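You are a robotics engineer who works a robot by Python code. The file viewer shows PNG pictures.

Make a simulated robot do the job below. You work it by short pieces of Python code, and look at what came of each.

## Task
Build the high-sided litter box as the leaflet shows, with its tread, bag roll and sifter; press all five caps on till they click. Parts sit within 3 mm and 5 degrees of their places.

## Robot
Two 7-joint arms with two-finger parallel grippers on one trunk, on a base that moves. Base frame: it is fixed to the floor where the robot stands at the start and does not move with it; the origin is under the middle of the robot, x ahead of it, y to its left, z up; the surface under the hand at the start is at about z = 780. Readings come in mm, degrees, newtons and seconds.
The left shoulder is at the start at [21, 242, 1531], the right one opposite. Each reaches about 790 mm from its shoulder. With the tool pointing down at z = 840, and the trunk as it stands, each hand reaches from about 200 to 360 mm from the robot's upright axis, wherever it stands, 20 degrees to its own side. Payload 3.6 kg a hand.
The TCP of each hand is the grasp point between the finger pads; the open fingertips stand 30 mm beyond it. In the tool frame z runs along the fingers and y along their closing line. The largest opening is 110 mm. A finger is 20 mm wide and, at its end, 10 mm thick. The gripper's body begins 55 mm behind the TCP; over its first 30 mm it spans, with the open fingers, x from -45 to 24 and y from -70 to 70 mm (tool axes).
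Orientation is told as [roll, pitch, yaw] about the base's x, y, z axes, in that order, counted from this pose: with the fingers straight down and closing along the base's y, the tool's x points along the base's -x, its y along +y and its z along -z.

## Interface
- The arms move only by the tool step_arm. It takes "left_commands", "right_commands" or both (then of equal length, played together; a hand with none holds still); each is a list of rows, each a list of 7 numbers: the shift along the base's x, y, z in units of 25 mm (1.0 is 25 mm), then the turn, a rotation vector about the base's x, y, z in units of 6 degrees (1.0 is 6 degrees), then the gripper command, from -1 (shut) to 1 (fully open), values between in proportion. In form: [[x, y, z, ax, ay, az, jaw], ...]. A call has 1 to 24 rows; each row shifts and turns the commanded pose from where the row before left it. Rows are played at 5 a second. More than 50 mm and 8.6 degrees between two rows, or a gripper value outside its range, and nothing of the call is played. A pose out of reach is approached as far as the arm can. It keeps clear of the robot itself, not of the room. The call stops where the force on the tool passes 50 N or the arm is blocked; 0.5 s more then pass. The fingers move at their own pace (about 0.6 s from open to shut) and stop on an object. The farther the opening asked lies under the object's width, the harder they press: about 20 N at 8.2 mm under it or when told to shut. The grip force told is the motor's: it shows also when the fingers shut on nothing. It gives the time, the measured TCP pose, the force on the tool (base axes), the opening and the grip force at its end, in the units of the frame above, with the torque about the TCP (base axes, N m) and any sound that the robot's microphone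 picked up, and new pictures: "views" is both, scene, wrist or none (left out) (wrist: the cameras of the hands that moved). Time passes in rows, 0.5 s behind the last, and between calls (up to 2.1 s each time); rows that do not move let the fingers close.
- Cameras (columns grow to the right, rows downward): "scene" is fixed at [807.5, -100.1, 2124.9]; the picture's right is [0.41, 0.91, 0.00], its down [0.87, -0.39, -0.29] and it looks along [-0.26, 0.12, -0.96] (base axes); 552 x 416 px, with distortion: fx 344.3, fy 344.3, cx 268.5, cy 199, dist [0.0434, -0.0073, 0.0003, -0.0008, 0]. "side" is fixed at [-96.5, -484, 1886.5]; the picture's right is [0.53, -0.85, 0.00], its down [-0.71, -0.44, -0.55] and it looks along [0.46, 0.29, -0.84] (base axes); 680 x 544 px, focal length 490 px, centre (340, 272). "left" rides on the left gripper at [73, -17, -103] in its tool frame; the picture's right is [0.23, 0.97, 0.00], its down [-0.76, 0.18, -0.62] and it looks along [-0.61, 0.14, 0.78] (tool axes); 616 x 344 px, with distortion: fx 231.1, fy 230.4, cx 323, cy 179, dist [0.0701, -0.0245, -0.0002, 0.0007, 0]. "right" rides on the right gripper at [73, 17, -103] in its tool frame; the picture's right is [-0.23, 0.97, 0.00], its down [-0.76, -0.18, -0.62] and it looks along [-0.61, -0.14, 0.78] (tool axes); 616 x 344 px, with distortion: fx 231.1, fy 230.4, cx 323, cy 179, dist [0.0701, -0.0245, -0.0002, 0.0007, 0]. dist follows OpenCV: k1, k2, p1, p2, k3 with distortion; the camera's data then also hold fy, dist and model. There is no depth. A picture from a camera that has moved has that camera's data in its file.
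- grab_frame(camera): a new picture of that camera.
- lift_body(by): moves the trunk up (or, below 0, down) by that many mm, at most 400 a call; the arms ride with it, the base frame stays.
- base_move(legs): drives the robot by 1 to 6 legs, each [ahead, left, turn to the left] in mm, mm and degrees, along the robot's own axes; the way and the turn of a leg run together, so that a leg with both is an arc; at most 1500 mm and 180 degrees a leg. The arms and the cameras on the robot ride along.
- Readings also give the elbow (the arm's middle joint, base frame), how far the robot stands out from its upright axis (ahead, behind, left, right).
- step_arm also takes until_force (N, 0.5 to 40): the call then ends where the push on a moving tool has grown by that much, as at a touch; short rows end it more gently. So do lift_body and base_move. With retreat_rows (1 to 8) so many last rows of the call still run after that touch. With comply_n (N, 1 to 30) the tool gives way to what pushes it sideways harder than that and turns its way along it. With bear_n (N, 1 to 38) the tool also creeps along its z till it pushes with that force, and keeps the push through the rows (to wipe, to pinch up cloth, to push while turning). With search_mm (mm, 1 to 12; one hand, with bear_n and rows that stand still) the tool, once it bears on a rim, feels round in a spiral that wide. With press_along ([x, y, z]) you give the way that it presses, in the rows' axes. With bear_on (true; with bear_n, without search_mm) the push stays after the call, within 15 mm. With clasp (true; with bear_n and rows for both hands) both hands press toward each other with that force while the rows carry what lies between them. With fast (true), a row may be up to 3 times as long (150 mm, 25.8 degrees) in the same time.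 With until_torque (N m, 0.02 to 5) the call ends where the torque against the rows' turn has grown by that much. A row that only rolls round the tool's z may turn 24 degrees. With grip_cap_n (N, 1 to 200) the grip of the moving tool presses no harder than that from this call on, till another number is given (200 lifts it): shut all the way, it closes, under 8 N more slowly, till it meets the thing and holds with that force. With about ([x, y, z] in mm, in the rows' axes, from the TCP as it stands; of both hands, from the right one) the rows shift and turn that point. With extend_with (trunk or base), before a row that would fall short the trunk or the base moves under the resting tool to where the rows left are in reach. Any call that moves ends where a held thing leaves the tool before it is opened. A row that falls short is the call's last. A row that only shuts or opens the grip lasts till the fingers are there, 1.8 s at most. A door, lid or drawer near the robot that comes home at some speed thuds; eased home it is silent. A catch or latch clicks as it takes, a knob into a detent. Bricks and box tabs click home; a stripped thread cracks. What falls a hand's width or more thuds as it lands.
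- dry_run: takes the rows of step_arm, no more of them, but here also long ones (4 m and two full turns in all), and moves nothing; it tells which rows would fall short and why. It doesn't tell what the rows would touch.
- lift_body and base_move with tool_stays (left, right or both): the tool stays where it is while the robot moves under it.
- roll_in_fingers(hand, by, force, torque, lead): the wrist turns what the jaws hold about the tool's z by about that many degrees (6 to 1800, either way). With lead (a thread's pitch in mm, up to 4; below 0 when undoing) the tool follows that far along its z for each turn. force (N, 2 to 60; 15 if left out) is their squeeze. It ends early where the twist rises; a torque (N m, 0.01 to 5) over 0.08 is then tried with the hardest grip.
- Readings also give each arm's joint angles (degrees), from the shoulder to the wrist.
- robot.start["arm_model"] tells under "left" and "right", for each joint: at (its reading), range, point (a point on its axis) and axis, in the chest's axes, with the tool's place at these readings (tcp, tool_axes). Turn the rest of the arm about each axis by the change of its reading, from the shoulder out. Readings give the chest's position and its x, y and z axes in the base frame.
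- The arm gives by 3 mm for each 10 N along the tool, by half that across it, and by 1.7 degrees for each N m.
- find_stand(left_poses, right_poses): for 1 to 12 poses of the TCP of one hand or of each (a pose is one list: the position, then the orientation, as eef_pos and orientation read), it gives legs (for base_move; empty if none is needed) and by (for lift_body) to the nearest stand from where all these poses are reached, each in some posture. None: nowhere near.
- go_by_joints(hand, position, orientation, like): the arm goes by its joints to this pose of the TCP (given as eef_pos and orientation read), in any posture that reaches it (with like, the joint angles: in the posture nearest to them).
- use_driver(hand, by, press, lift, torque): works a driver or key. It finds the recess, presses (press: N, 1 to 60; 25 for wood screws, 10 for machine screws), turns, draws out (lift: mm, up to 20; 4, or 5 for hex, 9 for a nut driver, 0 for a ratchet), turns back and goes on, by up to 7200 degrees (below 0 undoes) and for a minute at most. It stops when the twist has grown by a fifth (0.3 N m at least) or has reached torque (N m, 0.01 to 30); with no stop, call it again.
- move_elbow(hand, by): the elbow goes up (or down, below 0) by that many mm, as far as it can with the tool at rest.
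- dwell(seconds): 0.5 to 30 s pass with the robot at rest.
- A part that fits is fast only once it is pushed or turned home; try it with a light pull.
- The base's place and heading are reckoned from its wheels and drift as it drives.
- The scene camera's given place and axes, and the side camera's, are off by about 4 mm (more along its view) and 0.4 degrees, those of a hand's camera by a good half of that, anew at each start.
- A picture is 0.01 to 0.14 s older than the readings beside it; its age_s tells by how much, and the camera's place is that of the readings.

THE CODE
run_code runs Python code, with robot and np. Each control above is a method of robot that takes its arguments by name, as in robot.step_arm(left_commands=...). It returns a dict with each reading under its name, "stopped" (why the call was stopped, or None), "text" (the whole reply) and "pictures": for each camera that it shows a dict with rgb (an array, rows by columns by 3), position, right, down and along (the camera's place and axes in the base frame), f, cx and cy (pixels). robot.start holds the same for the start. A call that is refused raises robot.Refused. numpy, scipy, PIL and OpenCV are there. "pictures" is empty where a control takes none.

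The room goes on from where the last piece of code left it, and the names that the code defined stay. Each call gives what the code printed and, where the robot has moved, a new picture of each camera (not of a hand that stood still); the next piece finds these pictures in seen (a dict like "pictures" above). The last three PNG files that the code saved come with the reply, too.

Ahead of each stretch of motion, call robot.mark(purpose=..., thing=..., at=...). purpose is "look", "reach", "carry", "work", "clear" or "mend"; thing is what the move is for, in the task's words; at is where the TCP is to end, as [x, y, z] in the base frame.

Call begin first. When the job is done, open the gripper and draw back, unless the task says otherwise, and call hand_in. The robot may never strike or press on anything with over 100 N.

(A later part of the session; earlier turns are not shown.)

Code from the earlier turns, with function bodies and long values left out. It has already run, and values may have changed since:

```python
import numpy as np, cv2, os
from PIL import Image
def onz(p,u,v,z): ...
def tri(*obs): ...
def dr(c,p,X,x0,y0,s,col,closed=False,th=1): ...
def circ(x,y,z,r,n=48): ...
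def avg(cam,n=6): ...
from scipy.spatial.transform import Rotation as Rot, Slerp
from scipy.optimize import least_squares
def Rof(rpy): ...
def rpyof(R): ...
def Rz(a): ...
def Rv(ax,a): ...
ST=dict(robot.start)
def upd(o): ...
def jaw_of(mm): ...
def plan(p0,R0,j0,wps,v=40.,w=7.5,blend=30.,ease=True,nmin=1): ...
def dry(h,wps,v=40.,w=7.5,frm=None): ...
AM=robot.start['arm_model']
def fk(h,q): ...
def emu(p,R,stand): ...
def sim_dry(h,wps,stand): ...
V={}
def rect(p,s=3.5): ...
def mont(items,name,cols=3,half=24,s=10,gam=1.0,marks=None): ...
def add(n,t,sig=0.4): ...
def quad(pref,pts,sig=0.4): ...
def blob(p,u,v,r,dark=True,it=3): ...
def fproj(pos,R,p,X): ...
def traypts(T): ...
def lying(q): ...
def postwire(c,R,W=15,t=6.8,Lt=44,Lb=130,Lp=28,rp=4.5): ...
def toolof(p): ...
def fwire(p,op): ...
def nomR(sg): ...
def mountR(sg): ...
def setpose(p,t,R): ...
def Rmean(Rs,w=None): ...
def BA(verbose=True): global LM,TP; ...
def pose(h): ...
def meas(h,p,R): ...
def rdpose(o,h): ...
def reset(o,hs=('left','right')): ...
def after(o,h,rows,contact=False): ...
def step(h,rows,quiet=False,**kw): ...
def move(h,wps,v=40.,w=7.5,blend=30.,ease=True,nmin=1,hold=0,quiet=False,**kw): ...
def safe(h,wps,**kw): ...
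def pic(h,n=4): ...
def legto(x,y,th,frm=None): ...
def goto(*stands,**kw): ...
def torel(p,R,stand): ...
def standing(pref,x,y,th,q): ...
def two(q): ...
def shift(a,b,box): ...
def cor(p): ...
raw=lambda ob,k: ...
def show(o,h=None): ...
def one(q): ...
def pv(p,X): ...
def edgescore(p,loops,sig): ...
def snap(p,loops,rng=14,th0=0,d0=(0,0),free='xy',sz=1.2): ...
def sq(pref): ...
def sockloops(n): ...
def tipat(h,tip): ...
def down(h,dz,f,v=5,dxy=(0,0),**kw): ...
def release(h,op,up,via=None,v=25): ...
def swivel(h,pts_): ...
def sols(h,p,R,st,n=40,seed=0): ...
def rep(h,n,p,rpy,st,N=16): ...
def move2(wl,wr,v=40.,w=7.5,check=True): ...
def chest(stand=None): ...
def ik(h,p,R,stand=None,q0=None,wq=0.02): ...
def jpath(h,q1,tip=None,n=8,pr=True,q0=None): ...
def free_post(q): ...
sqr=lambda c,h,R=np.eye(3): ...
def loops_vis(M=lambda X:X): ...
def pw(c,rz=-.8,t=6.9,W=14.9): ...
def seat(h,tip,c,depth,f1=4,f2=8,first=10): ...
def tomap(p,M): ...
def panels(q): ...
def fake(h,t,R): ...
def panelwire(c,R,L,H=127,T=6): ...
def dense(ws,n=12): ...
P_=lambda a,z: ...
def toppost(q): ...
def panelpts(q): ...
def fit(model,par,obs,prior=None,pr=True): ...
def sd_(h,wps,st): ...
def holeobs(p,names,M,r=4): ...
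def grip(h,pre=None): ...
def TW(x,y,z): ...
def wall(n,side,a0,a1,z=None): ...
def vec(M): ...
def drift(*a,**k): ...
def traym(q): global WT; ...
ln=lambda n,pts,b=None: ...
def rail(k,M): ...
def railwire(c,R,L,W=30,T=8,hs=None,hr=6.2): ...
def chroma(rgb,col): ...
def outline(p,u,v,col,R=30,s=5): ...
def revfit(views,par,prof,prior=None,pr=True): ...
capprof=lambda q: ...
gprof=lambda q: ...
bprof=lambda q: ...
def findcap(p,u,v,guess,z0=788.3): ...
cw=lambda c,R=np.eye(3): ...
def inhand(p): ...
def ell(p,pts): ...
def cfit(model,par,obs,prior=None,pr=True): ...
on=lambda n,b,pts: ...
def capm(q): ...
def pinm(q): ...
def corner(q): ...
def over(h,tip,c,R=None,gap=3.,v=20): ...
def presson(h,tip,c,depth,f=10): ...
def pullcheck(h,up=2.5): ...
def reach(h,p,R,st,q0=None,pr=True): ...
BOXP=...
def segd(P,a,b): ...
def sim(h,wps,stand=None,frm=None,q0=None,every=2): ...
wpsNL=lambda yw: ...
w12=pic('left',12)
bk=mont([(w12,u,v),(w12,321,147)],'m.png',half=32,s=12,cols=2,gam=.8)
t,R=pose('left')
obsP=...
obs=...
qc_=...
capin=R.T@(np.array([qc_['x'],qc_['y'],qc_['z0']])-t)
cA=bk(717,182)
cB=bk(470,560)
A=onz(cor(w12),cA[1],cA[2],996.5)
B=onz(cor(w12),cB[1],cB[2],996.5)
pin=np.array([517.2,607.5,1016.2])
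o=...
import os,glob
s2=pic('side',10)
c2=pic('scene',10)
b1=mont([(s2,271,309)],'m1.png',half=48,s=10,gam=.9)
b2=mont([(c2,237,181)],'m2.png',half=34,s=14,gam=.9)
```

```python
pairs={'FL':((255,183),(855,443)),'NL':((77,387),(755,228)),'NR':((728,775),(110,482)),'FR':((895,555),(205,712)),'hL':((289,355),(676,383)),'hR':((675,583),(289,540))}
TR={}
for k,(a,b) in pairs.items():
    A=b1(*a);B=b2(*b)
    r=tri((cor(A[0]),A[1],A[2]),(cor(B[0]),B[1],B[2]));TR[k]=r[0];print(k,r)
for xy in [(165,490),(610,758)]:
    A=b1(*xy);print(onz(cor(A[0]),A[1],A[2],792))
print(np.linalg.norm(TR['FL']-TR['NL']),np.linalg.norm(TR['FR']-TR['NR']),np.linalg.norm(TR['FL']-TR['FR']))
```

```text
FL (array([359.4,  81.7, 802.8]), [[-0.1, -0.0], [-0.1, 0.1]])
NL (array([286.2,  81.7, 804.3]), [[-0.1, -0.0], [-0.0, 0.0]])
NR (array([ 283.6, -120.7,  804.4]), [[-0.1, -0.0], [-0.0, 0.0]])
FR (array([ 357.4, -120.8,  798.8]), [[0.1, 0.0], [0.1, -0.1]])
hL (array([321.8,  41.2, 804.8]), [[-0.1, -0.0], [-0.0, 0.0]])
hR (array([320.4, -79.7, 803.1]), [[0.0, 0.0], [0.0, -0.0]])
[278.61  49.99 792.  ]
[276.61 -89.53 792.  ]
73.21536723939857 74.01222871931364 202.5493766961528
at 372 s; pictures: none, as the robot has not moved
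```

```python
t,R=pose('left')
wT=[(t+[0,0,36],R,None),([480,330,1105],Rof([0,0,-30]),None),([390,20,1030],Rof([0,0,-80]),None),([322,-35,885],Rof([0,0,-90]),None),([322,-35,822],Rof([0,0,-90]),None)]
q=sim('left',wT,every=2)
dry('left',wT)
wP=[([325,-35,900],Rof([0,0,-90]),None),([430,50,1085],Rof([0,0,-60]),None),([430,350,1085],Rof([0,0,-10]),None),([412,540,1070],Rof([0,0,0]),None),([412,540,930],Rof([0,0,0]),None),([412,608,905],Rof([0,0,0]),None),([412,608,883],Rof([0,0,0]),None)]
sim('left',wP,frm=(np.array([322,-35,822.]),Rof([0,0,-90])),q0=q)
b3=mont([(s2,440,335)],'m1.png',half=48,s=10,gam=.9,marks=[[np.array([pose('right')[0]+pose('right')[1]@np.array(v) for v in [[0,0,30],[0,0,-103],[73,17,-103],[103,17,-103]]])]])
```

```text
[517, 607, 1062] e0 [20, 92, -28, 64, 125, -96, 27] elb [245, 521, 1299] clear up 282 fore 220
[509, 545, 1083] e0 [21, 101, -35, 83, 129, -89, 28] elb [229, 522, 1344] clear up 297 fore 248
[499, 468, 1091] e0 [21, 103, -33, 99, 126, -87, 32] elb [225, 521, 1358] clear up 299 fore 284
[488, 391, 1099] e0 [19, 99, -24, 111, 124, -95, 41] elb [235, 521, 1339] clear up 296 fore 285
[475, 315, 1101] e0 [30, 82, -23, 121, 126, -119, 56] elb [264, 511, 1261] clear up 248 fore 248
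[454, 241, 1084] e0 [40, 70, -33, 128, 127, -130, 66] elb [302, 479, 1212] clear up 217 fore 217
[433, 168, 1066] e0 [47, 57, -45, 131, 127, -138, 73] elb [342, 431, 1176] clear up 193 fore 193
[412, 95, 1048] e0 [52, 44, -55, 130, 125, -143, 76] elb [375, 368, 1149] clear up 169 fore 167
[390, 26, 1026] e0 [52, 30, -62, 125, 121, -146, 74] elb [387, 299, 1121] clear up 120 fore 120
[359, -5, 965] e0 [40, 23, -62, 120, 105, -147, 66] elb [344, 270, 1065] clear up 61 fore 61
[329, -29, 898] e0 [29, 17, -64, 113, 83, -137, 48] elb [294, 251, 1026] clear up 30 fore 33
[322, -35, 834] e0 [26, 16, -67, 103, 67, -119, 34] elb [276, 251, 1017] clear up 26 fore 28
[322, -35, 822] e0 [26, 16, -67, 101, 65, -116, 32] elb [274, 250, 1016] clear up 26 fore 27
24 every row is in reach
[323, -35, 843] e0 [27, 16, -67, 104, 69, -121, 36] elb [279, 251, 1018] clear up 25 fore 29
[335, -27, 917] e0 [36, 19, -67, 115, 90, -136, 55] elb [322, 256, 1045] clear up 45 fore 45
[370, 2, 980] e0 [48, 26, -67, 121, 107, -138, 71] elb [373, 282, 1097] clear up 93 fore 93
[406, 31, 1043] e0 [60, 34, -66, 123, 121, -137, 81] elb [405, 310, 1156] clear up 157 fore 157
[430, 76, 1085] e0 [67, 43, -64, 125, 129, -136, 86] elb [407, 354, 1199] clear up 208 fore 209
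[430, 153, 1085] e0 [62, 59, -58, 131, 127, -130, 86] elb [363, 428, 1213] clear up 226 fore 235
[430, 231, 1085] e0 [55, 76, -52, 133, 123, -118, 79] elb [301, 489, 1248] clear up 246 fore 246
[430, 309, 1085] e0 [52, 93, -54, 131, 119, -102, 69] elb [238, 523, 1304] clear up 286 fore 262
[427, 387, 1082] e0 [53, 105, -61, 125, 118, -90, 56] elb [187, 532, 1344] clear up 299 fore 283
[419, 464, 1076] e0 [55, 112, -69, 116, 120, -83, 41] elb [155, 532, 1361] clear up 300 fore 290
[413, 533, 1063] e0 [57, 113, -76, 104, 122, -79, 29] elb [144, 533, 1361] clear up 300 fore 257
[412, 540, 991] e0 [56, 107, -86, 100, 114, -66, 24] elb [169, 535, 1339] clear up 299 fore 197
[412, 557, 925] e0 [54, 100, -94, 90, 113, -54, 16] elb [200, 533, 1311] clear up 294 fore 148
[412, 608, 895] e0 [52, 94, -100, 74, 126, -50, -2] elb [222, 528, 1288] clear up 273 fore 126
[412, 608, 883] e0 [52, 92, -101, 72, 127, -48, -4] elb [228, 526, 1281] clear up 266 fore 121
at 372 s; pictures: scene, side, m1.png
```

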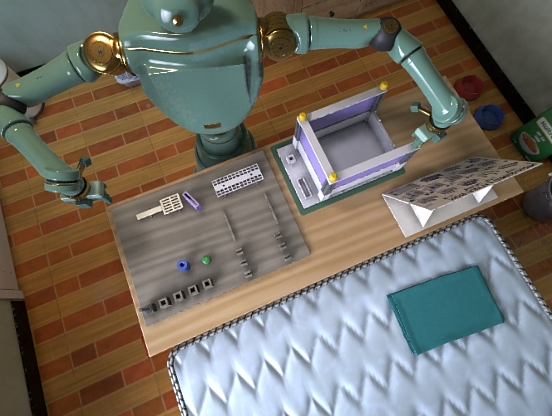

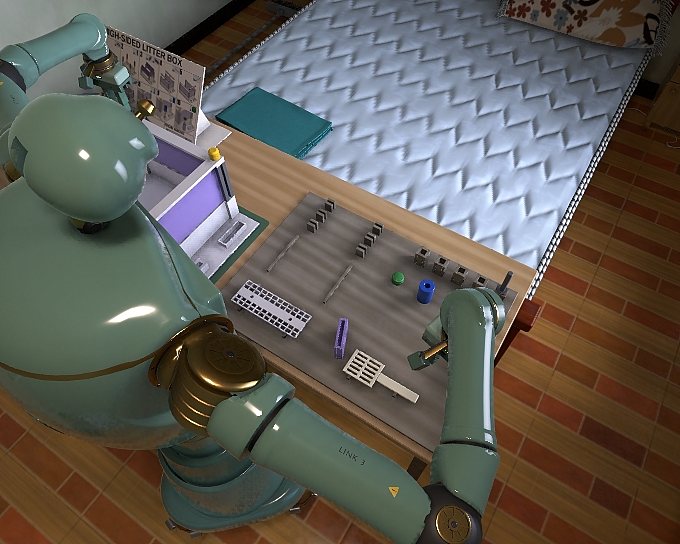

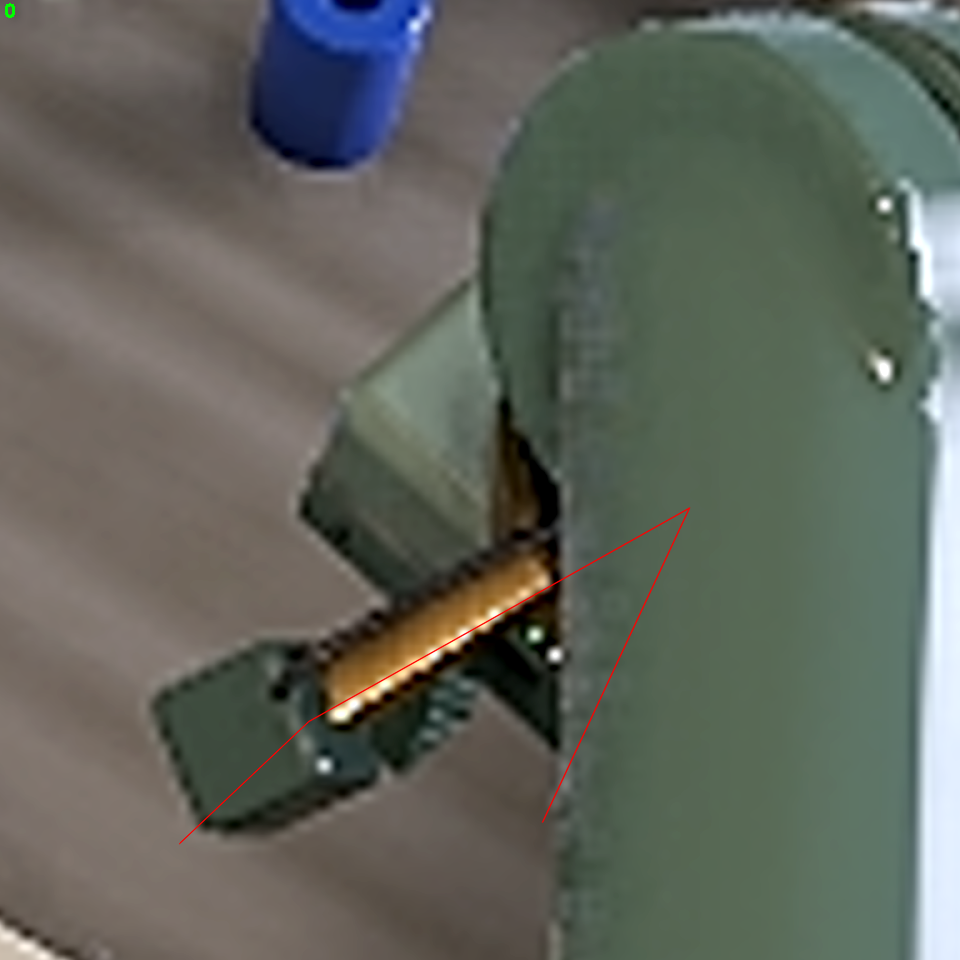

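```python
def ike(h,p,R,ez,q0,stand=None):
    C,c=chest(stand);pl=C.T@(np.array(p)-c);Rl=C.T@R;rg=np.array(AM[h]['range'])
    def f(q):
        a,b,pts=fk(h,q);return np.r_[a-pl,np.degrees(Rot.from_matrix(b@Rl.T).as_rotvec())*3,.3*((C@pts[3]+c)[2]-ez),.002*(q-q0)]
    s=least_squares(f,np.clip(q0,rg[:,0]+3.1,rg[:,1]-3.1),bounds=(rg[:,0]+3,rg[:,1]-3),max_nfev=200);a,b,pts=fk(h,s.x);pts=pts@C.T+c
    return s.x,np.linalg.norm(s.fun[:6]),pts
qq=np.array([29,17,-64,113,83,-137,48.])
QH={}
for ez in (1060,1100,1150,1200,1250,1280):
    qq,e,pts=ike('left',[322,-39,885],Rof([0,0,-90]),ez,qq);QH[ez]=qq
    print(ez,'e%.1f'%e,np.round(qq),np.round(pts[3]),'clear %.0f %.0f'%(segd(BOXP,pts[1],pts[3]),segd(BOXP,pts[3],pts[5])))
for ez in (1200,1250):
    q=sim('left',[([322,-39,822],None,None)],frm=(np.array([322,-39,885.]),Rof([0,0,-90])),q0=QH[ez],every=2)
    sim('left',wP,frm=(np.array([322,-39,822.]),Rof([0,0,-90])),q0=q,every=3)
```

```text
1060 e0.0 [  42.   19.  -79.  110.   82. -120.   49.] [ 342.  249. 1060.] clear 61 61
1100 e0.0 [  53.   20.  -92.  110.   84. -108.   51.] [ 381.  243. 1100.] clear 101 101
1150 e0.0 [  66.   18. -106.  110.   85.  -93.   52.] [ 415.  225. 1150.] clear 154 154
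1200 e0.0 [  78.   14. -118.  110.   85.  -79.   54.] [ 434.  197. 1200.] clear 203 203
1250 e0.0 [  89.    7. -130.  110.   85.  -64.   55.] [ 440.  159. 1250.] clear 256 257
1280 e0.0 [  95.    1. -137.  110.   85.  -54.   56.] [ 436.  131. 1280.] clear 273 286
[322, -39, 871] e0 [76, 13, -119, 108, 83, -78, 53] elb [431, 196, 1191] clear up 197 fore 197
[322, -39, 829] e0 [71, 12, -120, 101, 79, -75, 49] elb [419, 193, 1163] clear up 178 fore 177
[322, -39, 822] e0 [70, 12, -120, 100, 78, -74, 49] elb [417, 192, 1158] clear up 174 fore 173
[323, -38, 843] e0 [73, 13, -120, 104, 80, -76, 50] elb [424, 195, 1172] clear up 185 fore 184
[352, -13, 948] e0 [88, 21, -116, 118, 94, -81, 58] elb [448, 235, 1253] clear up 236 fore 234
[406, 31, 1043] e0 [102, 34, -113, 123, 111, -85, 61] elb [441, 302, 1327] clear up 278 fore 285
[430, 114, 1085] e0 [112, 52, -115, 129, 118, -89, 66] elb [398, 392, 1351] clear up 286 fore 293
[430, 231, 1085] e0 [117, 77, -120, 133, 118, -97, 70] elb [307, 489, 1321] clear up 286 fore 263
[429, 348, 1084] e0 [118, 99, -117, 128, 121, -110, 70] elb [206, 531, 1275] clear up 264 fore 264
[419, 464, 1076] e0 [120, 112, -113, 116, 121, -117, 55] elb [139, 535, 1246] clear up 263 fore 243
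[412, 540, 1030] e0 [125, 117, -120, 102, 112, -111, 40] elb [123, 530, 1222] clear up 256 fore 202
[412, 557, 925] e0 [137, 118, -143, 90, 98, -92, 26] elb [135, 521, 1189] clear up 228 fore 131
[412, 608, 883] e0 [161, 130, -144, 72, 85, -103, 10] elb [155, 481, 1115] clear up 168 fore 82
[322, -39, 871] e0 [87, 6, -131, 108, 84, -64, 55] elb [438, 158, 1239] clear up 250 fore 250
[322, -39, 829] e0 [81, 5, -132, 101, 80, -61, 52] elb [429, 154, 1206] clear up 229 fore 228
[322, -39, 822] e0 [79, 5, -133, 100, 79, -61, 52] elb [427, 154, 1201] clear up 226 fore 224
[323, -38, 843] e0 [83, 6, -132, 104, 81, -62, 53] elb [433, 157, 1217] clear up 235 fore 235
[352, -13, 948] e0 [99, 15, -128, 118, 93, -65, 57] elb [450, 201, 1307] clear up 275 fore 280
[406, 31, 1043] e0 [114, 28, -126, 123, 111, -69, 56] elb [435, 277, 1381] clear up 294 fore 314
[430, 114, 1085] e0 [126, 45, -132, 129, 118, -74, 60] elb [394, 371, 1404] clear up 298 fore 302
[430, 231, 1085] e0 [138, 72, -144, 133, 117, -87, 66] elb [310, 481, 1359] clear up 294 fore 263
[429, 348, 1084] e0 [139, 102, -135, 128, 123, -117, 73] elb [205, 529, 1252] clear up 244 fore 244
[419, 464, 1076] e0 [137, 116, -123, 116, 124, -130, 62] elb [143, 526, 1205] clear up 232 fore 220
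[412, 540, 1030] e0 [145, 124, -127, 102, 113, -129, 46] elb [129, 511, 1167] clear up 221 fore 179
[412, 557, 925] e0 [157, 133, -139, 90, 91, -116, 27] elb [133, 478, 1111] clear up 181 fore 116
[412, 608, 883] e0 [164, 132, -142, 72, 83, -106, 10] elb [158, 473, 1105] clear up 160 fore 82
at 372 s; pictures: none, as the robot has not moved
```

```python
t,R=pose('left')
w1_=[(t+[0,0,40],R,None),([500,330,1105],Rof([0,0,-25]),None),([450,170,1100],Rof([0,0,-50]),None)]
qa=sim('left',w1_,every=4)
qh,e,pts=ike('left',[322,-39,885],Rof([0,0,-90]),1165,QH[1150]);print(np.round(qh))
jpath('left',qh,q0=qa)
q=sim('left',[([322,-39,822],None,None)],frm=(np.array([322,-39,885.]),Rof([0,0,-90])),q0=qh,every=4)
wP=[([325,-35,900],Rof([0,0,-90]),None),([430,50,1085],Rof([0,0,-60]),None),([430,350,1085],Rof([0,0,-10]),None),([418,680,1075],Rof([0,0,0]),None),([418,680,930],Rof([0,0,0]),None),([418,608,905],Rof([0,0,0]),None),([418,608,883],Rof([0,0,0]),None)]
sim('left',wP,frm=(np.array([322,-39,822.]),Rof([0,0,-90])),q0=q,every=2)
```

```text
[517, 608, 1062] e0 [20, 91, -28, 64, 125, -96, 27] elb [245, 521, 1299] clear up 281 fore 220
[509, 472, 1093] e0 [20, 101, -29, 96, 126, -91, 36] elb [231, 522, 1345] clear up 297 fore 283
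[496, 318, 1104] e0 [36, 78, -26, 116, 128, -125, 63] elb [277, 502, 1246] clear up 238 fore 238
[453, 181, 1100] e0 [55, 59, -45, 127, 134, -140, 80] elb [350, 436, 1202] clear up 220 fore 220
[450, 170, 1100] e0 [56, 58, -47, 128, 135, -141, 81] elb [357, 429, 1199] clear up 218 fore 220
[  70.   17. -110.  110.   85.  -89.   53.]
0.00 [ 450.  170. 1100.] z [-0. -0. -1.] tip  elb [ 357.  429. 1199.] wr [ 450.  170. 1290.]
0.12 [ 441.  134. 1072.] z [-0.05 -0.01 -1.  ] tip  elb [ 371.  405. 1188.] wr [ 450.  137. 1261.]
0.25 [ 428.   98. 1044.] z [-0.09 -0.02 -1.  ] tip  elb [ 384.  380. 1179.] wr [ 444.  102. 1233.]
0.38 [ 412.   65. 1017.] z [-0.11 -0.02 -0.99] tip  elb [ 395.  354. 1172.] wr [ 432.   69. 1206.]
0.50 [394.  36. 990.] z [-0.11 -0.01 -0.99] tip  elb [ 404.  327. 1166.] wr [ 415.   38. 1179.]
0.62 [375.  10. 963.] z [-0.1  -0.   -0.99] tip  elb [ 412.  300. 1163.] wr [ 394.   11. 1152.]
0.75 [356. -11. 937.] z [-0.08  0.   -1.  ] tip  elb [ 417.  272. 1162.] wr [ 371.  -11. 1126.]
0.88 [338. -27. 911.] z [-0.04  0.   -1.  ] tip  elb [ 421.  244. 1163.] wr [ 346.  -28. 1100.]
1.00 [322. -39. 885.] z [-0.  0. -1.] tip  elb [ 422.  217. 1165.] wr [ 322.  -39. 1075.]
[322, -39, 871] e0 [68, 17, -110, 108, 83, -88, 51] elb [418, 217, 1157] clear up 163 fore 163
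[322, -39, 822] e0 [63, 15, -111, 100, 76, -83, 46] elb [402, 214, 1129] clear up 138 fore 138
[323, -38, 843] e0 [65, 16, -111, 104, 79, -85, 48] elb [409, 217, 1141] clear up 148 fore 148
[335, -27, 916] e0 [75, 20, -109, 115, 89, -90, 55] elb [432, 232, 1190] clear up 185 fore 185
[370, 1, 979] e0 [84, 28, -106, 121, 99, -92, 61] elb [443, 272, 1241] clear up 223 fore 220
[405, 30, 1041] e0 [94, 36, -103, 123, 111, -95, 64] elb [439, 312, 1289] clear up 262 fore 260
[430, 73, 1085] e0 [101, 45, -102, 125, 119, -97, 68] elb [421, 359, 1319] clear up 275 fore 287
[430, 151, 1085] e0 [102, 61, -105, 131, 119, -99, 71] elb [374, 432, 1316] clear up 277 fore 279
[430, 228, 1085] e0 [104, 77, -106, 133, 119, -101, 72] elb [309, 489, 1306] clear up 281 fore 263
[430, 305, 1085] e0 [104, 92, -105, 131, 120, -105, 70] elb [240, 523, 1293] clear up 276 fore 262
[429, 382, 1084] e0 [105, 102, -104, 125, 121, -108, 63] elb [184, 536, 1282] clear up 275 fore 271
[426, 460, 1082] e0 [107, 109, -104, 115, 121, -110, 50] elb [147, 539, 1273] clear up 281 fore 260
[423, 537, 1079] e0 [109, 112, -104, 102, 121, -111, 38] elb [134, 538, 1267] clear up 282 fore 245
[420, 614, 1077] e0 [111, 111, -105, 85, 120, -111, 25] elb [141, 538, 1264] clear up 276 fore 235
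[418, 677, 1061] e0 [114, 107, -110, 67, 118, -106, 10] elb [165, 537, 1265] clear up 267 fore 227
[418, 680, 986] e0 [117, 103, -129, 61, 119, -86, -1] elb [182, 534, 1261] clear up 257 fore 185
[418, 660, 924] e0 [108, 96, -144, 61, 129, -64, -8] elb [212, 529, 1271] clear up 258 fore 148
[418, 608, 895] e0 [104, 96, -144, 72, 120, -56, 2] elb [211, 530, 1271] clear up 259 fore 120
[418, 608, 883] e0 [98, 92, -144, 71, 125, -51, -2] elb [226, 526, 1274] clear up 259 fore 116
at 372 s; pictures: none, as the robot has not moved
```

```python
robot.mark(purpose='clear',thing='fourth yellow cap on the far left post',at=[517,608,1080])
release('left',50,0)
t,R=pose('left')
robot.mark(purpose='reach',thing='tread',at=[322,-39,822])
o=safe('left',[(t+[0,0,40],R,None),([500,330,1105],Rof([0,0,-25]),jaw_of(70)),([450,170,1100],Rof([0,0,-50]),jaw_of(96))],blend=30)
jpath('left',qh,n=4)
```

```text
t=376.7 stop=None base=[31.6, 5.2, -15.1] chestz=1300
 left p=[450.0, 171.8, 1099.4] rpy=[-0.2, 0.0, -50.5] F=[0.5, 0.0, -0.1] T=[-0.03, -0.02, 0.03] open=95.9 grip=0.1 q=[55, 58, -46, 128, 134, -140, 80] elb=[352, 431, 1201]
 est [ 450.    171.17 1099.61] [ -0.2   0.  -50.5]
0.00 [ 449.  172. 1099.] z [-0. -0. -1.] tip  elb [ 355.  431. 1199.] wr [ 450.  172. 1289.]
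0.25 [ 427.  100. 1044.] z [-0.09 -0.02 -1.  ] tip  elb [ 383.  382. 1179.] wr [ 444.  104. 1233.]
0.50 [393.  37. 990.] z [-0.12 -0.02 -0.99] tip  elb [ 404.  329. 1167.] wr [ 415.   40. 1179.]
0.75 [355. -10. 938.] z [-0.08 -0.   -1.  ] tip  elb [ 417.  273. 1163.] wr [ 370.  -10. 1127.]
1.00 [322. -38. 887.] z [ 0. -0. -1.] tip  elb [ 422.  218. 1167.] wr [ 322.  -38. 1077.]
at 377 s; pictures: scene, left, side
```

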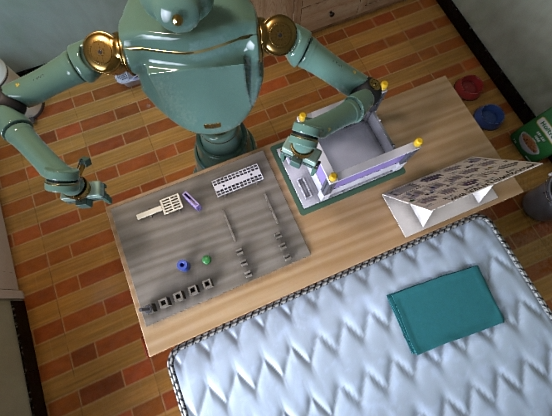

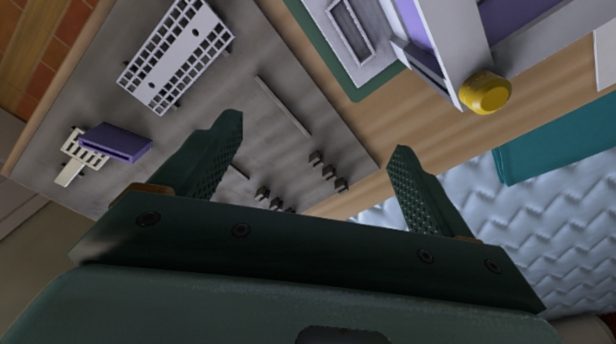

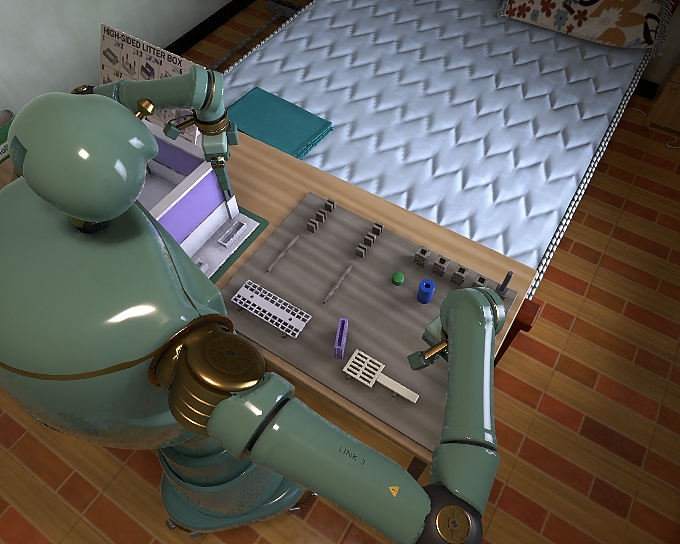

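```python
qh,e,pts=ike('left',[321,-8,885],Rof([0,0,-90.5]),1175,qh);print(np.round(qh),e,pts[3])
o=upd(robot.go_by_joints(hand='left',position=[321,-8,885],orientation=[0,0,-90.5],like=[float(x) for x in qh]));reset(o,['left']);show(o,'left')
x1=pic('left',10)
Image.fromarray(cv2.resize(x1['rgb'][:230,160:480],None,fx=4,fy=4,interpolation=cv2.INTER_CUBIC)).save('a.png')
```

```text
[  72.   22. -113.  115.   82.  -87.   53.] 1.7359527749958248e-05 [ 425.54  242.74 1175.  ]
t=379.0 stop=None base=[31.6, 5.2, -15.1] chestz=1299
 left p=[320.8, -8.2, 884.3] rpy=[0.0, 0.2, -90.6] F=[0.2, -1.1, 0.1] T=[0.03, 0.06, -0.02] open=95.9 grip=0.1 q=[72, 22, -113, 115, 82, -87, 52] elb=[429, 245, 1176]
at 379 s; pictures: scene, left, side, a.png
```

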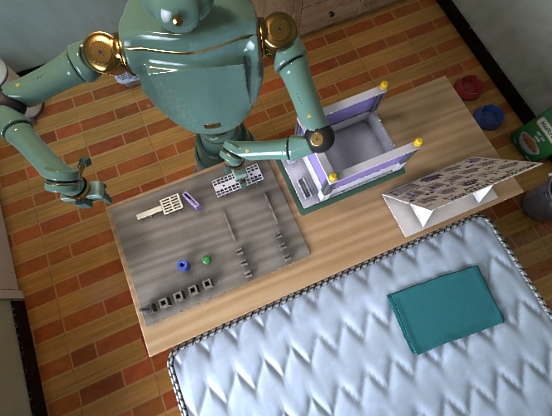

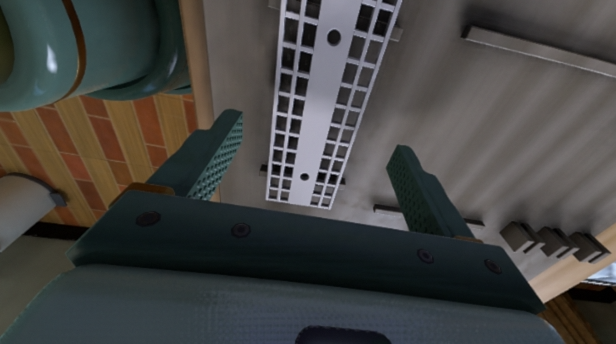

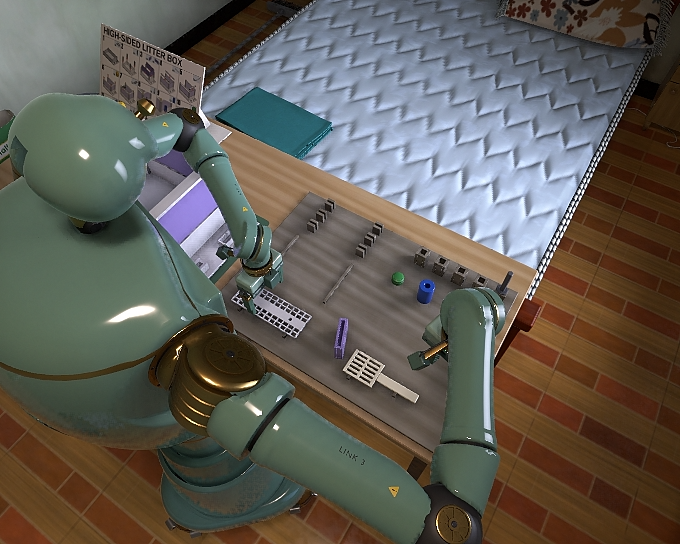

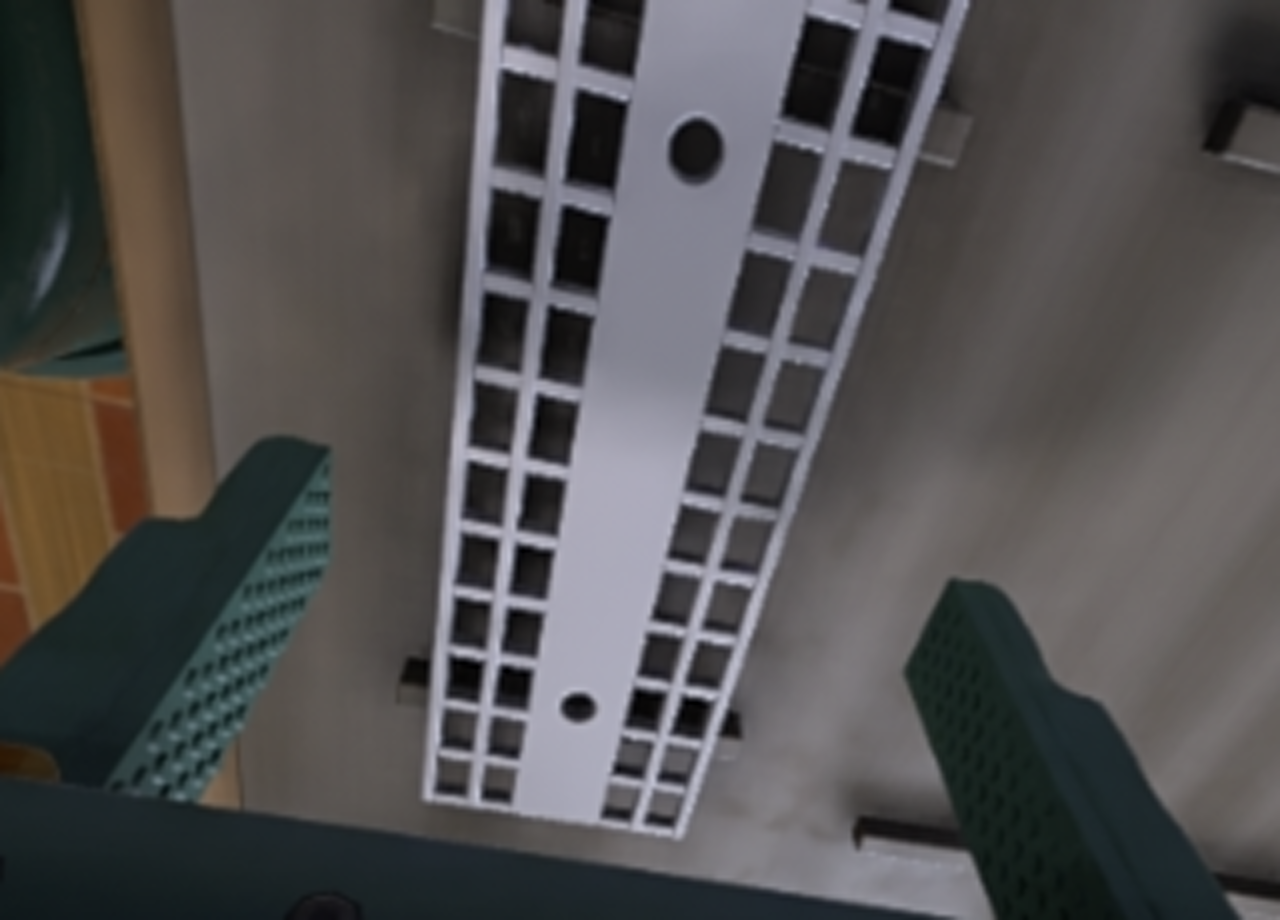

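```python
def rect(p,c,R,hx,hy,s,name=None,gam=1.):
    """plane through c with axes R[:,0] (picture right), R[:,1] (picture up)"""
    xs=np.arange(-hx,hx,1/s)+.5/s;ys=(np.arange(-hy,hy,1/s)+.5/s)[::-1];X,Y=np.meshgrid(xs,ys)
    P=np.array(c)+X[...,None]*R[:,0]+Y[...,None]*R[:,1];U=pv(cor(p),P.reshape(-1,3)).reshape(*X.shape,2).astype(np.float32)
    im=cv2.remap(p['rgb'],U[...,0],U[...,1],cv2.INTER_CUBIC).astype(float);hi=np.percentile(im,99.7)
    im=(np.clip(im/hi,0,1)**gam*255).astype(np.uint8)
    if name: Image.fromarray(im).save(name)
    return im
Rt=Rz(-90)
im=rect(x1,[321,-12,803.5],Rt,110,48,7,'a.png')
bx=lambda X,Y:(x1,160+(X+.5)/4-.5,(Y+.5)/4-.5)
for xy in [(696,149),(578,707),(423,800),(683,840),(482,20),(965,15)]:
    A=bx(*xy);print(onz(cor(x1),A[1],A[2],803.5))
```

```text
[320.33  43.07 803.5 ]
[320.1  -78.04 803.5 ]
[ 284.4  -118.28  803.5 ]
[ 356.89 -119.01  803.5 ]
[283.9   52.14 803.5 ]
[356.75  68.29 803.5 ]
at 379 s; pictures: a.png
```

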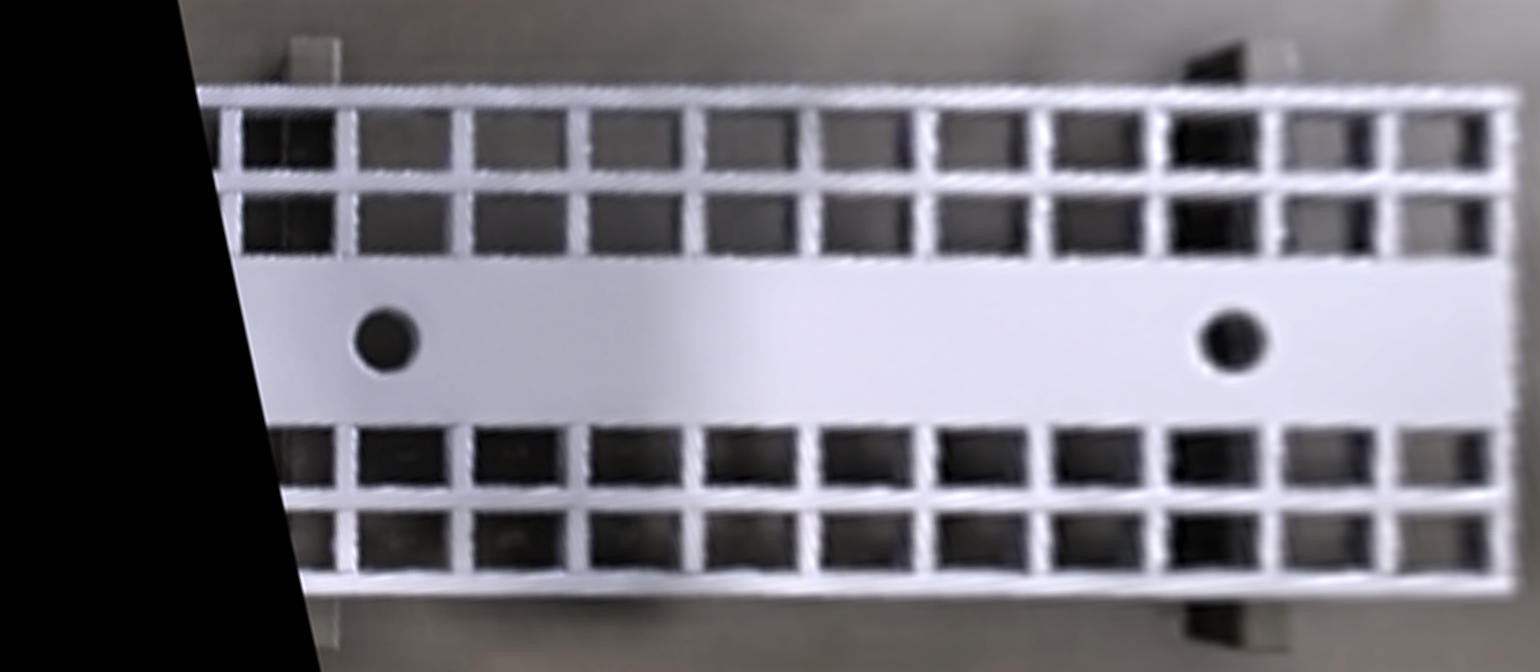

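```python
Rg=Rof([0,0,-90.1])
o=move('left',[([320.3,-35,850],Rg,jaw_of(90)),([320.3,-35,823.5],Rg,jaw_of(86))],v=20,until_force=8)
if not o['stopped']:
    o=grip('left',78)
    x2=pic('left',10)
    t,R=pose('left');Rr=R@np.diag([-1,1,-1])
    im=rect(x2,[t[0],t[1],805],Rr,90,48,8,'a.png')
```

```text
t=382.5 stop=None base=[31.6, 5.2, -15.1] chestz=1299
 left p=[320.0, -34.9, 824.0] rpy=[-0.1, 0.1, -90.0] F=[1.5, 0.5, -0.3] T=[0.0, 0.01, -0.03] open=85.9 grip=0.2 q=[64, 16, -113, 101, 76, -81, 47] elb=[406, 212, 1134]
 est [320.19 -34.96 823.69] [ -0.04   0.04 -90.06]
t=383.8 stop=None base=[31.6, 5.2, -15.1] chestz=1299
 left p=[320.8, -36.2, 823.5] rpy=[-0.2, 0.1, -90.0] F=[-0.09, 0.09, 0.63] T=[-0.01, -0.03, 0.02] open=71.2 grip=20.4 q=[64, 16, -113, 101, 76, -81, 47] elb=[406, 213, 1135]
 est [320.19 -34.96 823.69] [ -0.04   0.04 -90.06]
at 384 s; pictures: scene, left, side, a.png
```

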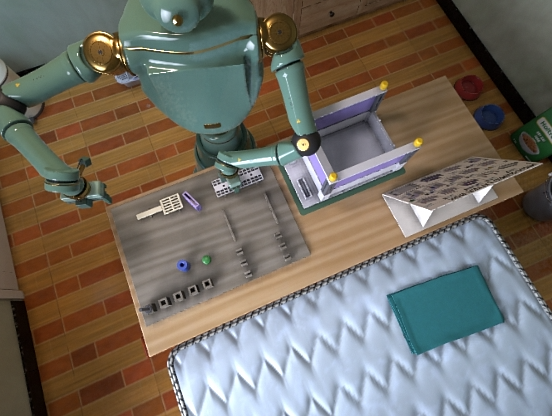

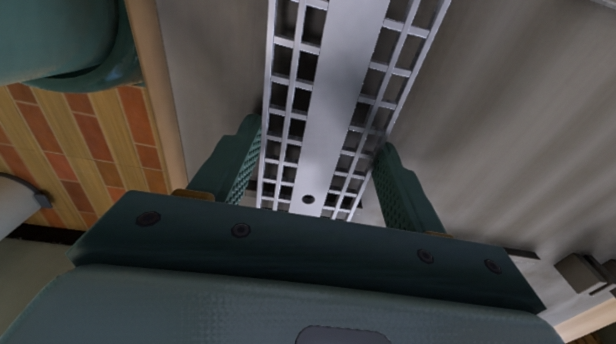

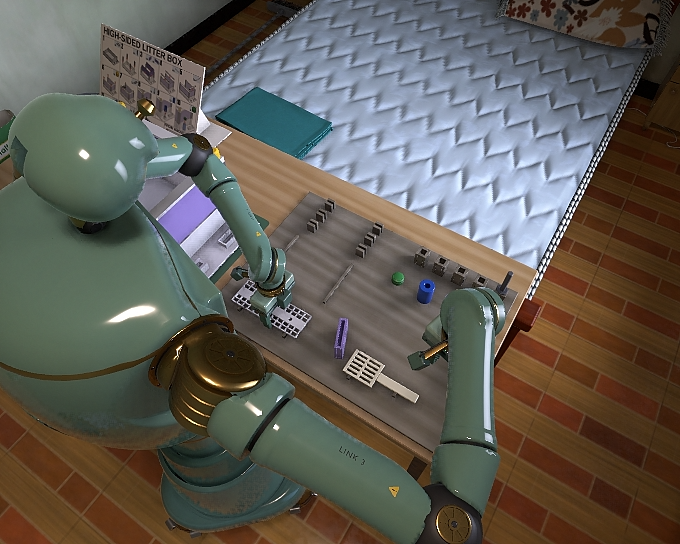

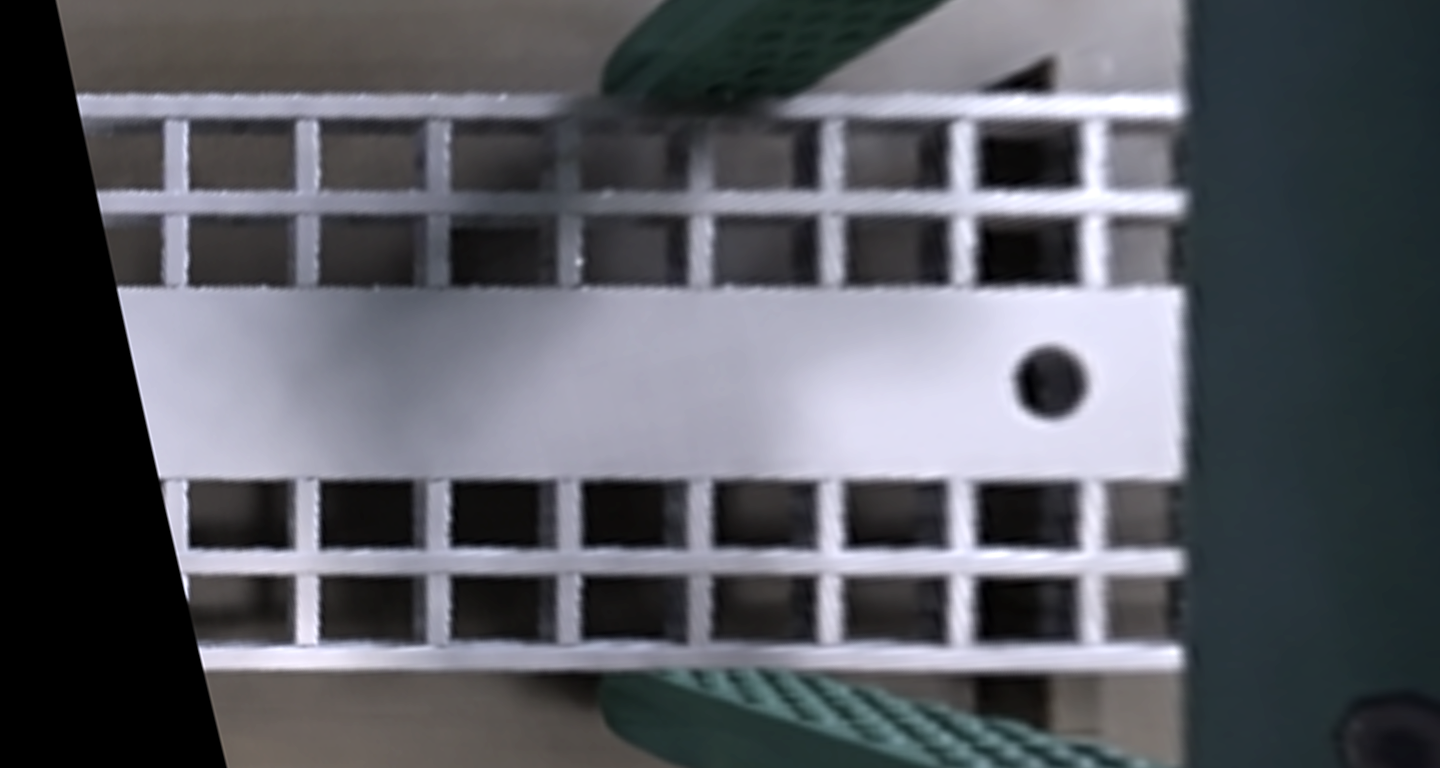

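```python
t,R=pose('left')
wP=[(t+[3,0,80],Rg,None),([430,50,1085],Rof([0,0,-60]),None),([430,350,1088],Rof([0,0,-15]),None),([402,692,1085],Rof([0,0,0]),None),([395,692,915],Rof([0,0,0]),None)]
sim('left',wP,every=3)
robot.mark(purpose='carry',thing='tread to the pegs of the left wall',at=[412,608,883])
o=safe('left',wP,blend=45)
x3=pic('left',12)
Image.fromarray(cv2.resize(x3['rgb'][:230,100:480],None,fx=4,fy=4,interpolation=cv2.INTER_CUBIC)).save('a.png')
```

```text
[321, -35, 845] e0 [67, 16, -113, 105, 79, -84, 49] elb [414, 215, 1148] clear up 155 fore 155
[351, -13, 951] e0 [81, 24, -109, 119, 94, -90, 59] elb [443, 249, 1224] clear up 209 fore 208
[406, 31, 1045] e0 [95, 36, -105, 123, 111, -93, 64] elb [441, 312, 1298] clear up 266 fore 267
[430, 118, 1086] e0 [103, 54, -106, 129, 119, -96, 69] elb [398, 401, 1324] clear up 278 fore 285
[430, 236, 1087] e0 [106, 79, -108, 133, 119, -101, 69] elb [303, 494, 1308] clear up 283 fore 264
[429, 353, 1088] e0 [107, 99, -106, 128, 121, -108, 64] elb [203, 533, 1285] clear up 273 fore 273
[420, 471, 1087] e0 [109, 111, -104, 115, 122, -113, 46] elb [139, 538, 1269] clear up 282 fore 259
[411, 588, 1086] e0 [112, 114, -103, 94, 121, -115, 29] elb [126, 537, 1260] clear up 281 fore 240
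[402, 690, 1069] e0 [117, 109, -108, 67, 117, -111, 10] elb [156, 537, 1260] clear up 266 fore 228
[397, 692, 954] e0 [128, 107, -140, 58, 115, -84, -5] elb [175, 532, 1239] clear up 241 fore 155
[395, 692, 915] e0 [94, 92, -144, 52, 146, -59, -24] elb [229, 526, 1274] clear up 259 fore 146
t=390.9 stop=None base=[31.6, 5.2, -15.1] chestz=1301
 left p=[395.6, 692.6, 916.1] rpy=[0.4, -0.2, 0.3] F=[-0.5, -0.5, -0.8] T=[0.0, -0.04, -0.01] open=71.2 grip=19.9 q=[157, 118, -146, 52, 96, -94, -6] elb=[177, 509, 1172]
 est [395.22 692.62 915.61] [ 0.4 -0.2  0.3]
at 391 s; pictures: scene, left, side, a.png
```

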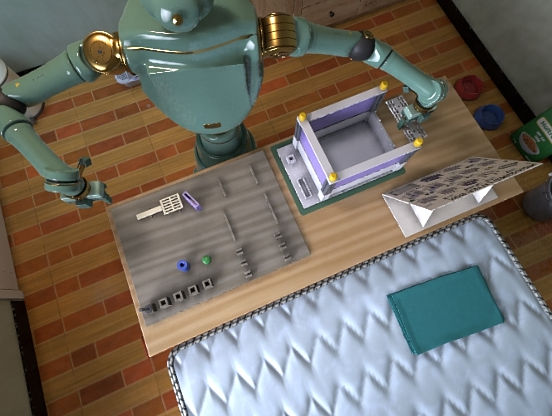

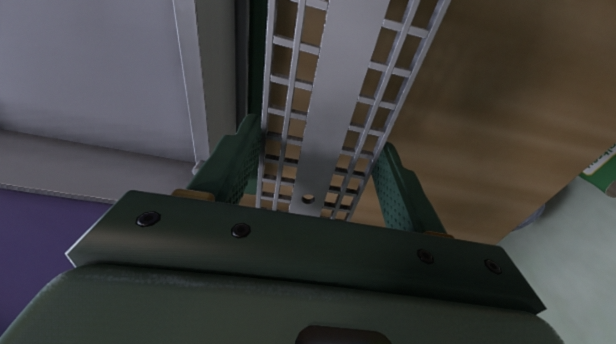

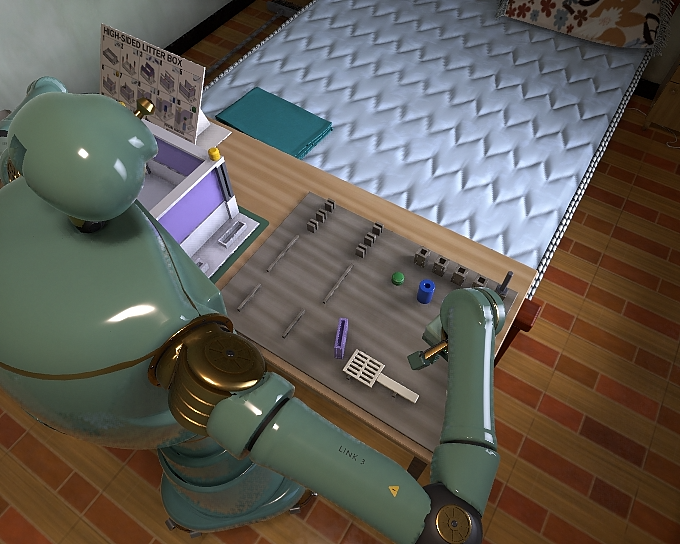

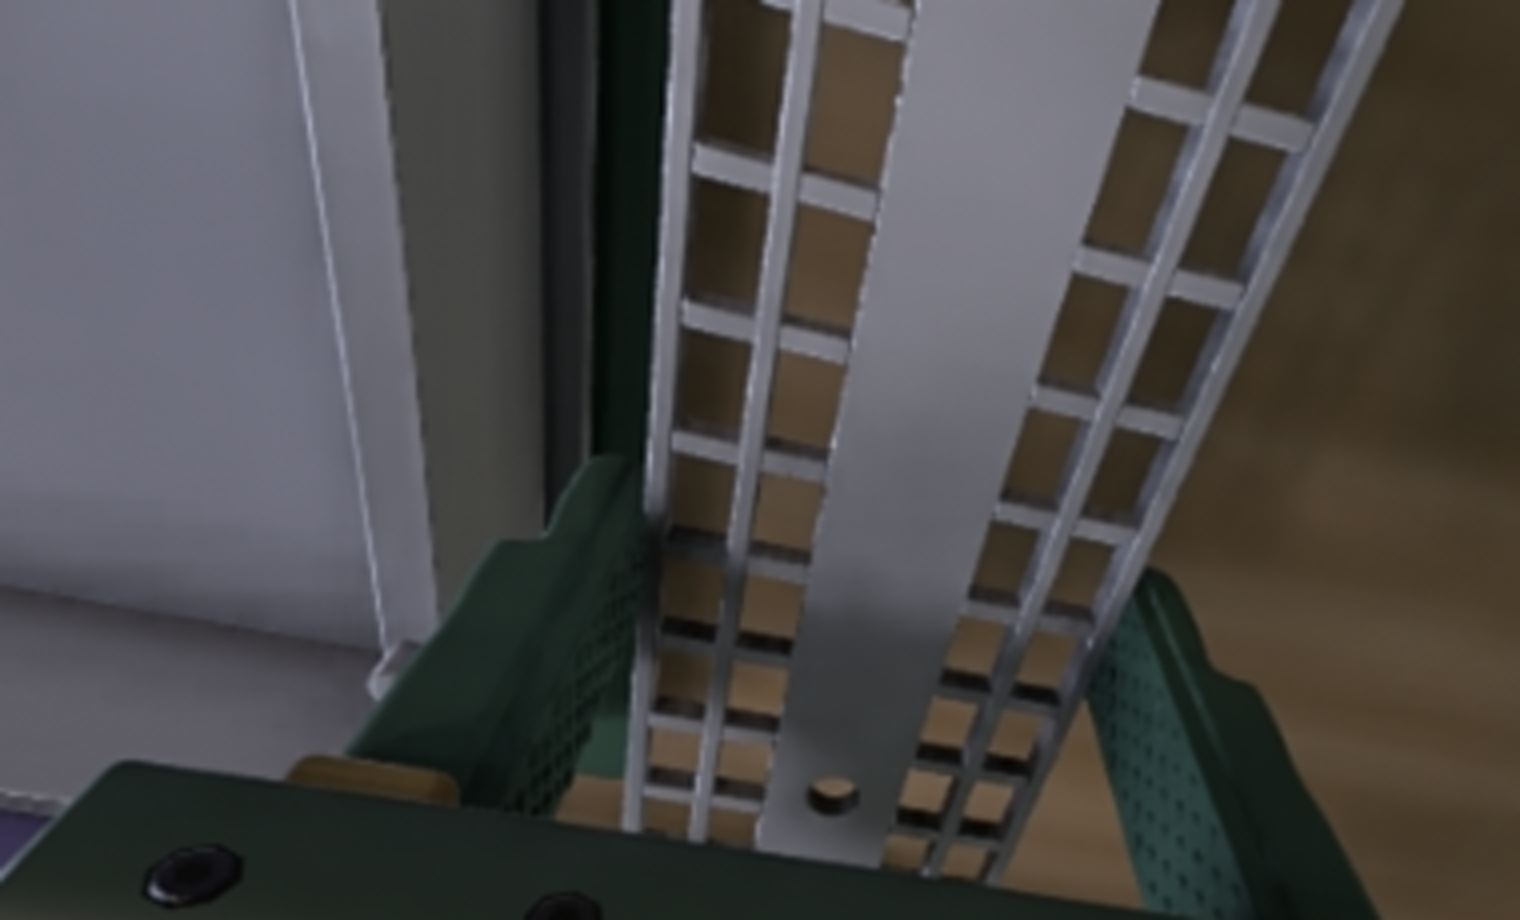

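```python
im=rect(x3,[420,612,859.3],np.eye(3),100,30,7,'a.png',gam=.8)
bk=mont([(x3,198,168)],'m.png',half=16,s=24,gam=.8)
bx=lambda X,Y:(x3,100+(X+.5)/4-.5,(Y+.5)/4-.5)
for xy in [(293,5),(338,330),(383,640),(378,5),(407,310),(438,620)]:
    A=bx(*xy);print(onz(cor(x3),A[1],A[2],859.3))
sim('left',[([412,608,905],Rof([0,0,0]),None),([412,608,883],Rof([0,0,0]),None)],every=1)
qe,e,pts=ike('left',*pose('left'),1270,np.array(ST['left_joint angles']));print(np.round(qe),e,pts[3])
sim('left',[([412,608,905],Rof([0,0,0]),None),([412,608,883],Rof([0,0,0]),None)],every=1,q0=qe)
```

```text
[346.64 602.59 859.3 ]
[388.3 602.2 859.3]
[449.33 602.37 859.3 ]
[343.95 613.23 859.3 ]
[382.51 612.93 859.3 ]
[441.91 613.12 859.3 ]
[399, 676, 914] e0 [158, 120, -144, 57, 93, -97, -2] elb [171, 505, 1162] clear up 195 fore 100
[405, 646, 910] e0 [155, 122, -144, 65, 93, -97, 5] elb [159, 503, 1156] clear up 198 fore 97
[410, 617, 906] e0 [155, 125, -144, 73, 91, -100, 11] elb [151, 497, 1144] clear up 193 fore 96
[412, 608, 892] e0 [160, 129, -144, 72, 87, -103, 11] elb [154, 484, 1124] clear up 176 fore 88
[412, 608, 883] e0 [162, 130, -144, 71, 84, -103, 10] elb [157, 478, 1115] clear up 167 fore 83
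[  92.   91. -144.   51.  148.  -58.  -25.] 0.2030047092902713 [ 232.1   523.44 1275.82]
[399, 676, 914] e0 [93, 93, -140, 57, 139, -58, -18] elb [221, 527, 1278] clear up 264 fore 143
[405, 646, 910] e0 [93, 96, -135, 65, 129, -57, -8] elb [209, 530, 1279] clear up 267 fore 138
[410, 617, 906] e0 [92, 97, -132, 73, 121, -57, 0] elb [204, 531, 1281] clear up 269 fore 133
[412, 608, 892] e0 [91, 94, -135, 72, 123, -52, -1] elb [216, 528, 1279] clear up 266 fore 125
[412, 608, 883] e0 [90, 92, -137, 71, 125, -49, -3] elb [225, 526, 1278] clear up 263 fore 121
at 391 s; pictures: a.png, m.png
```

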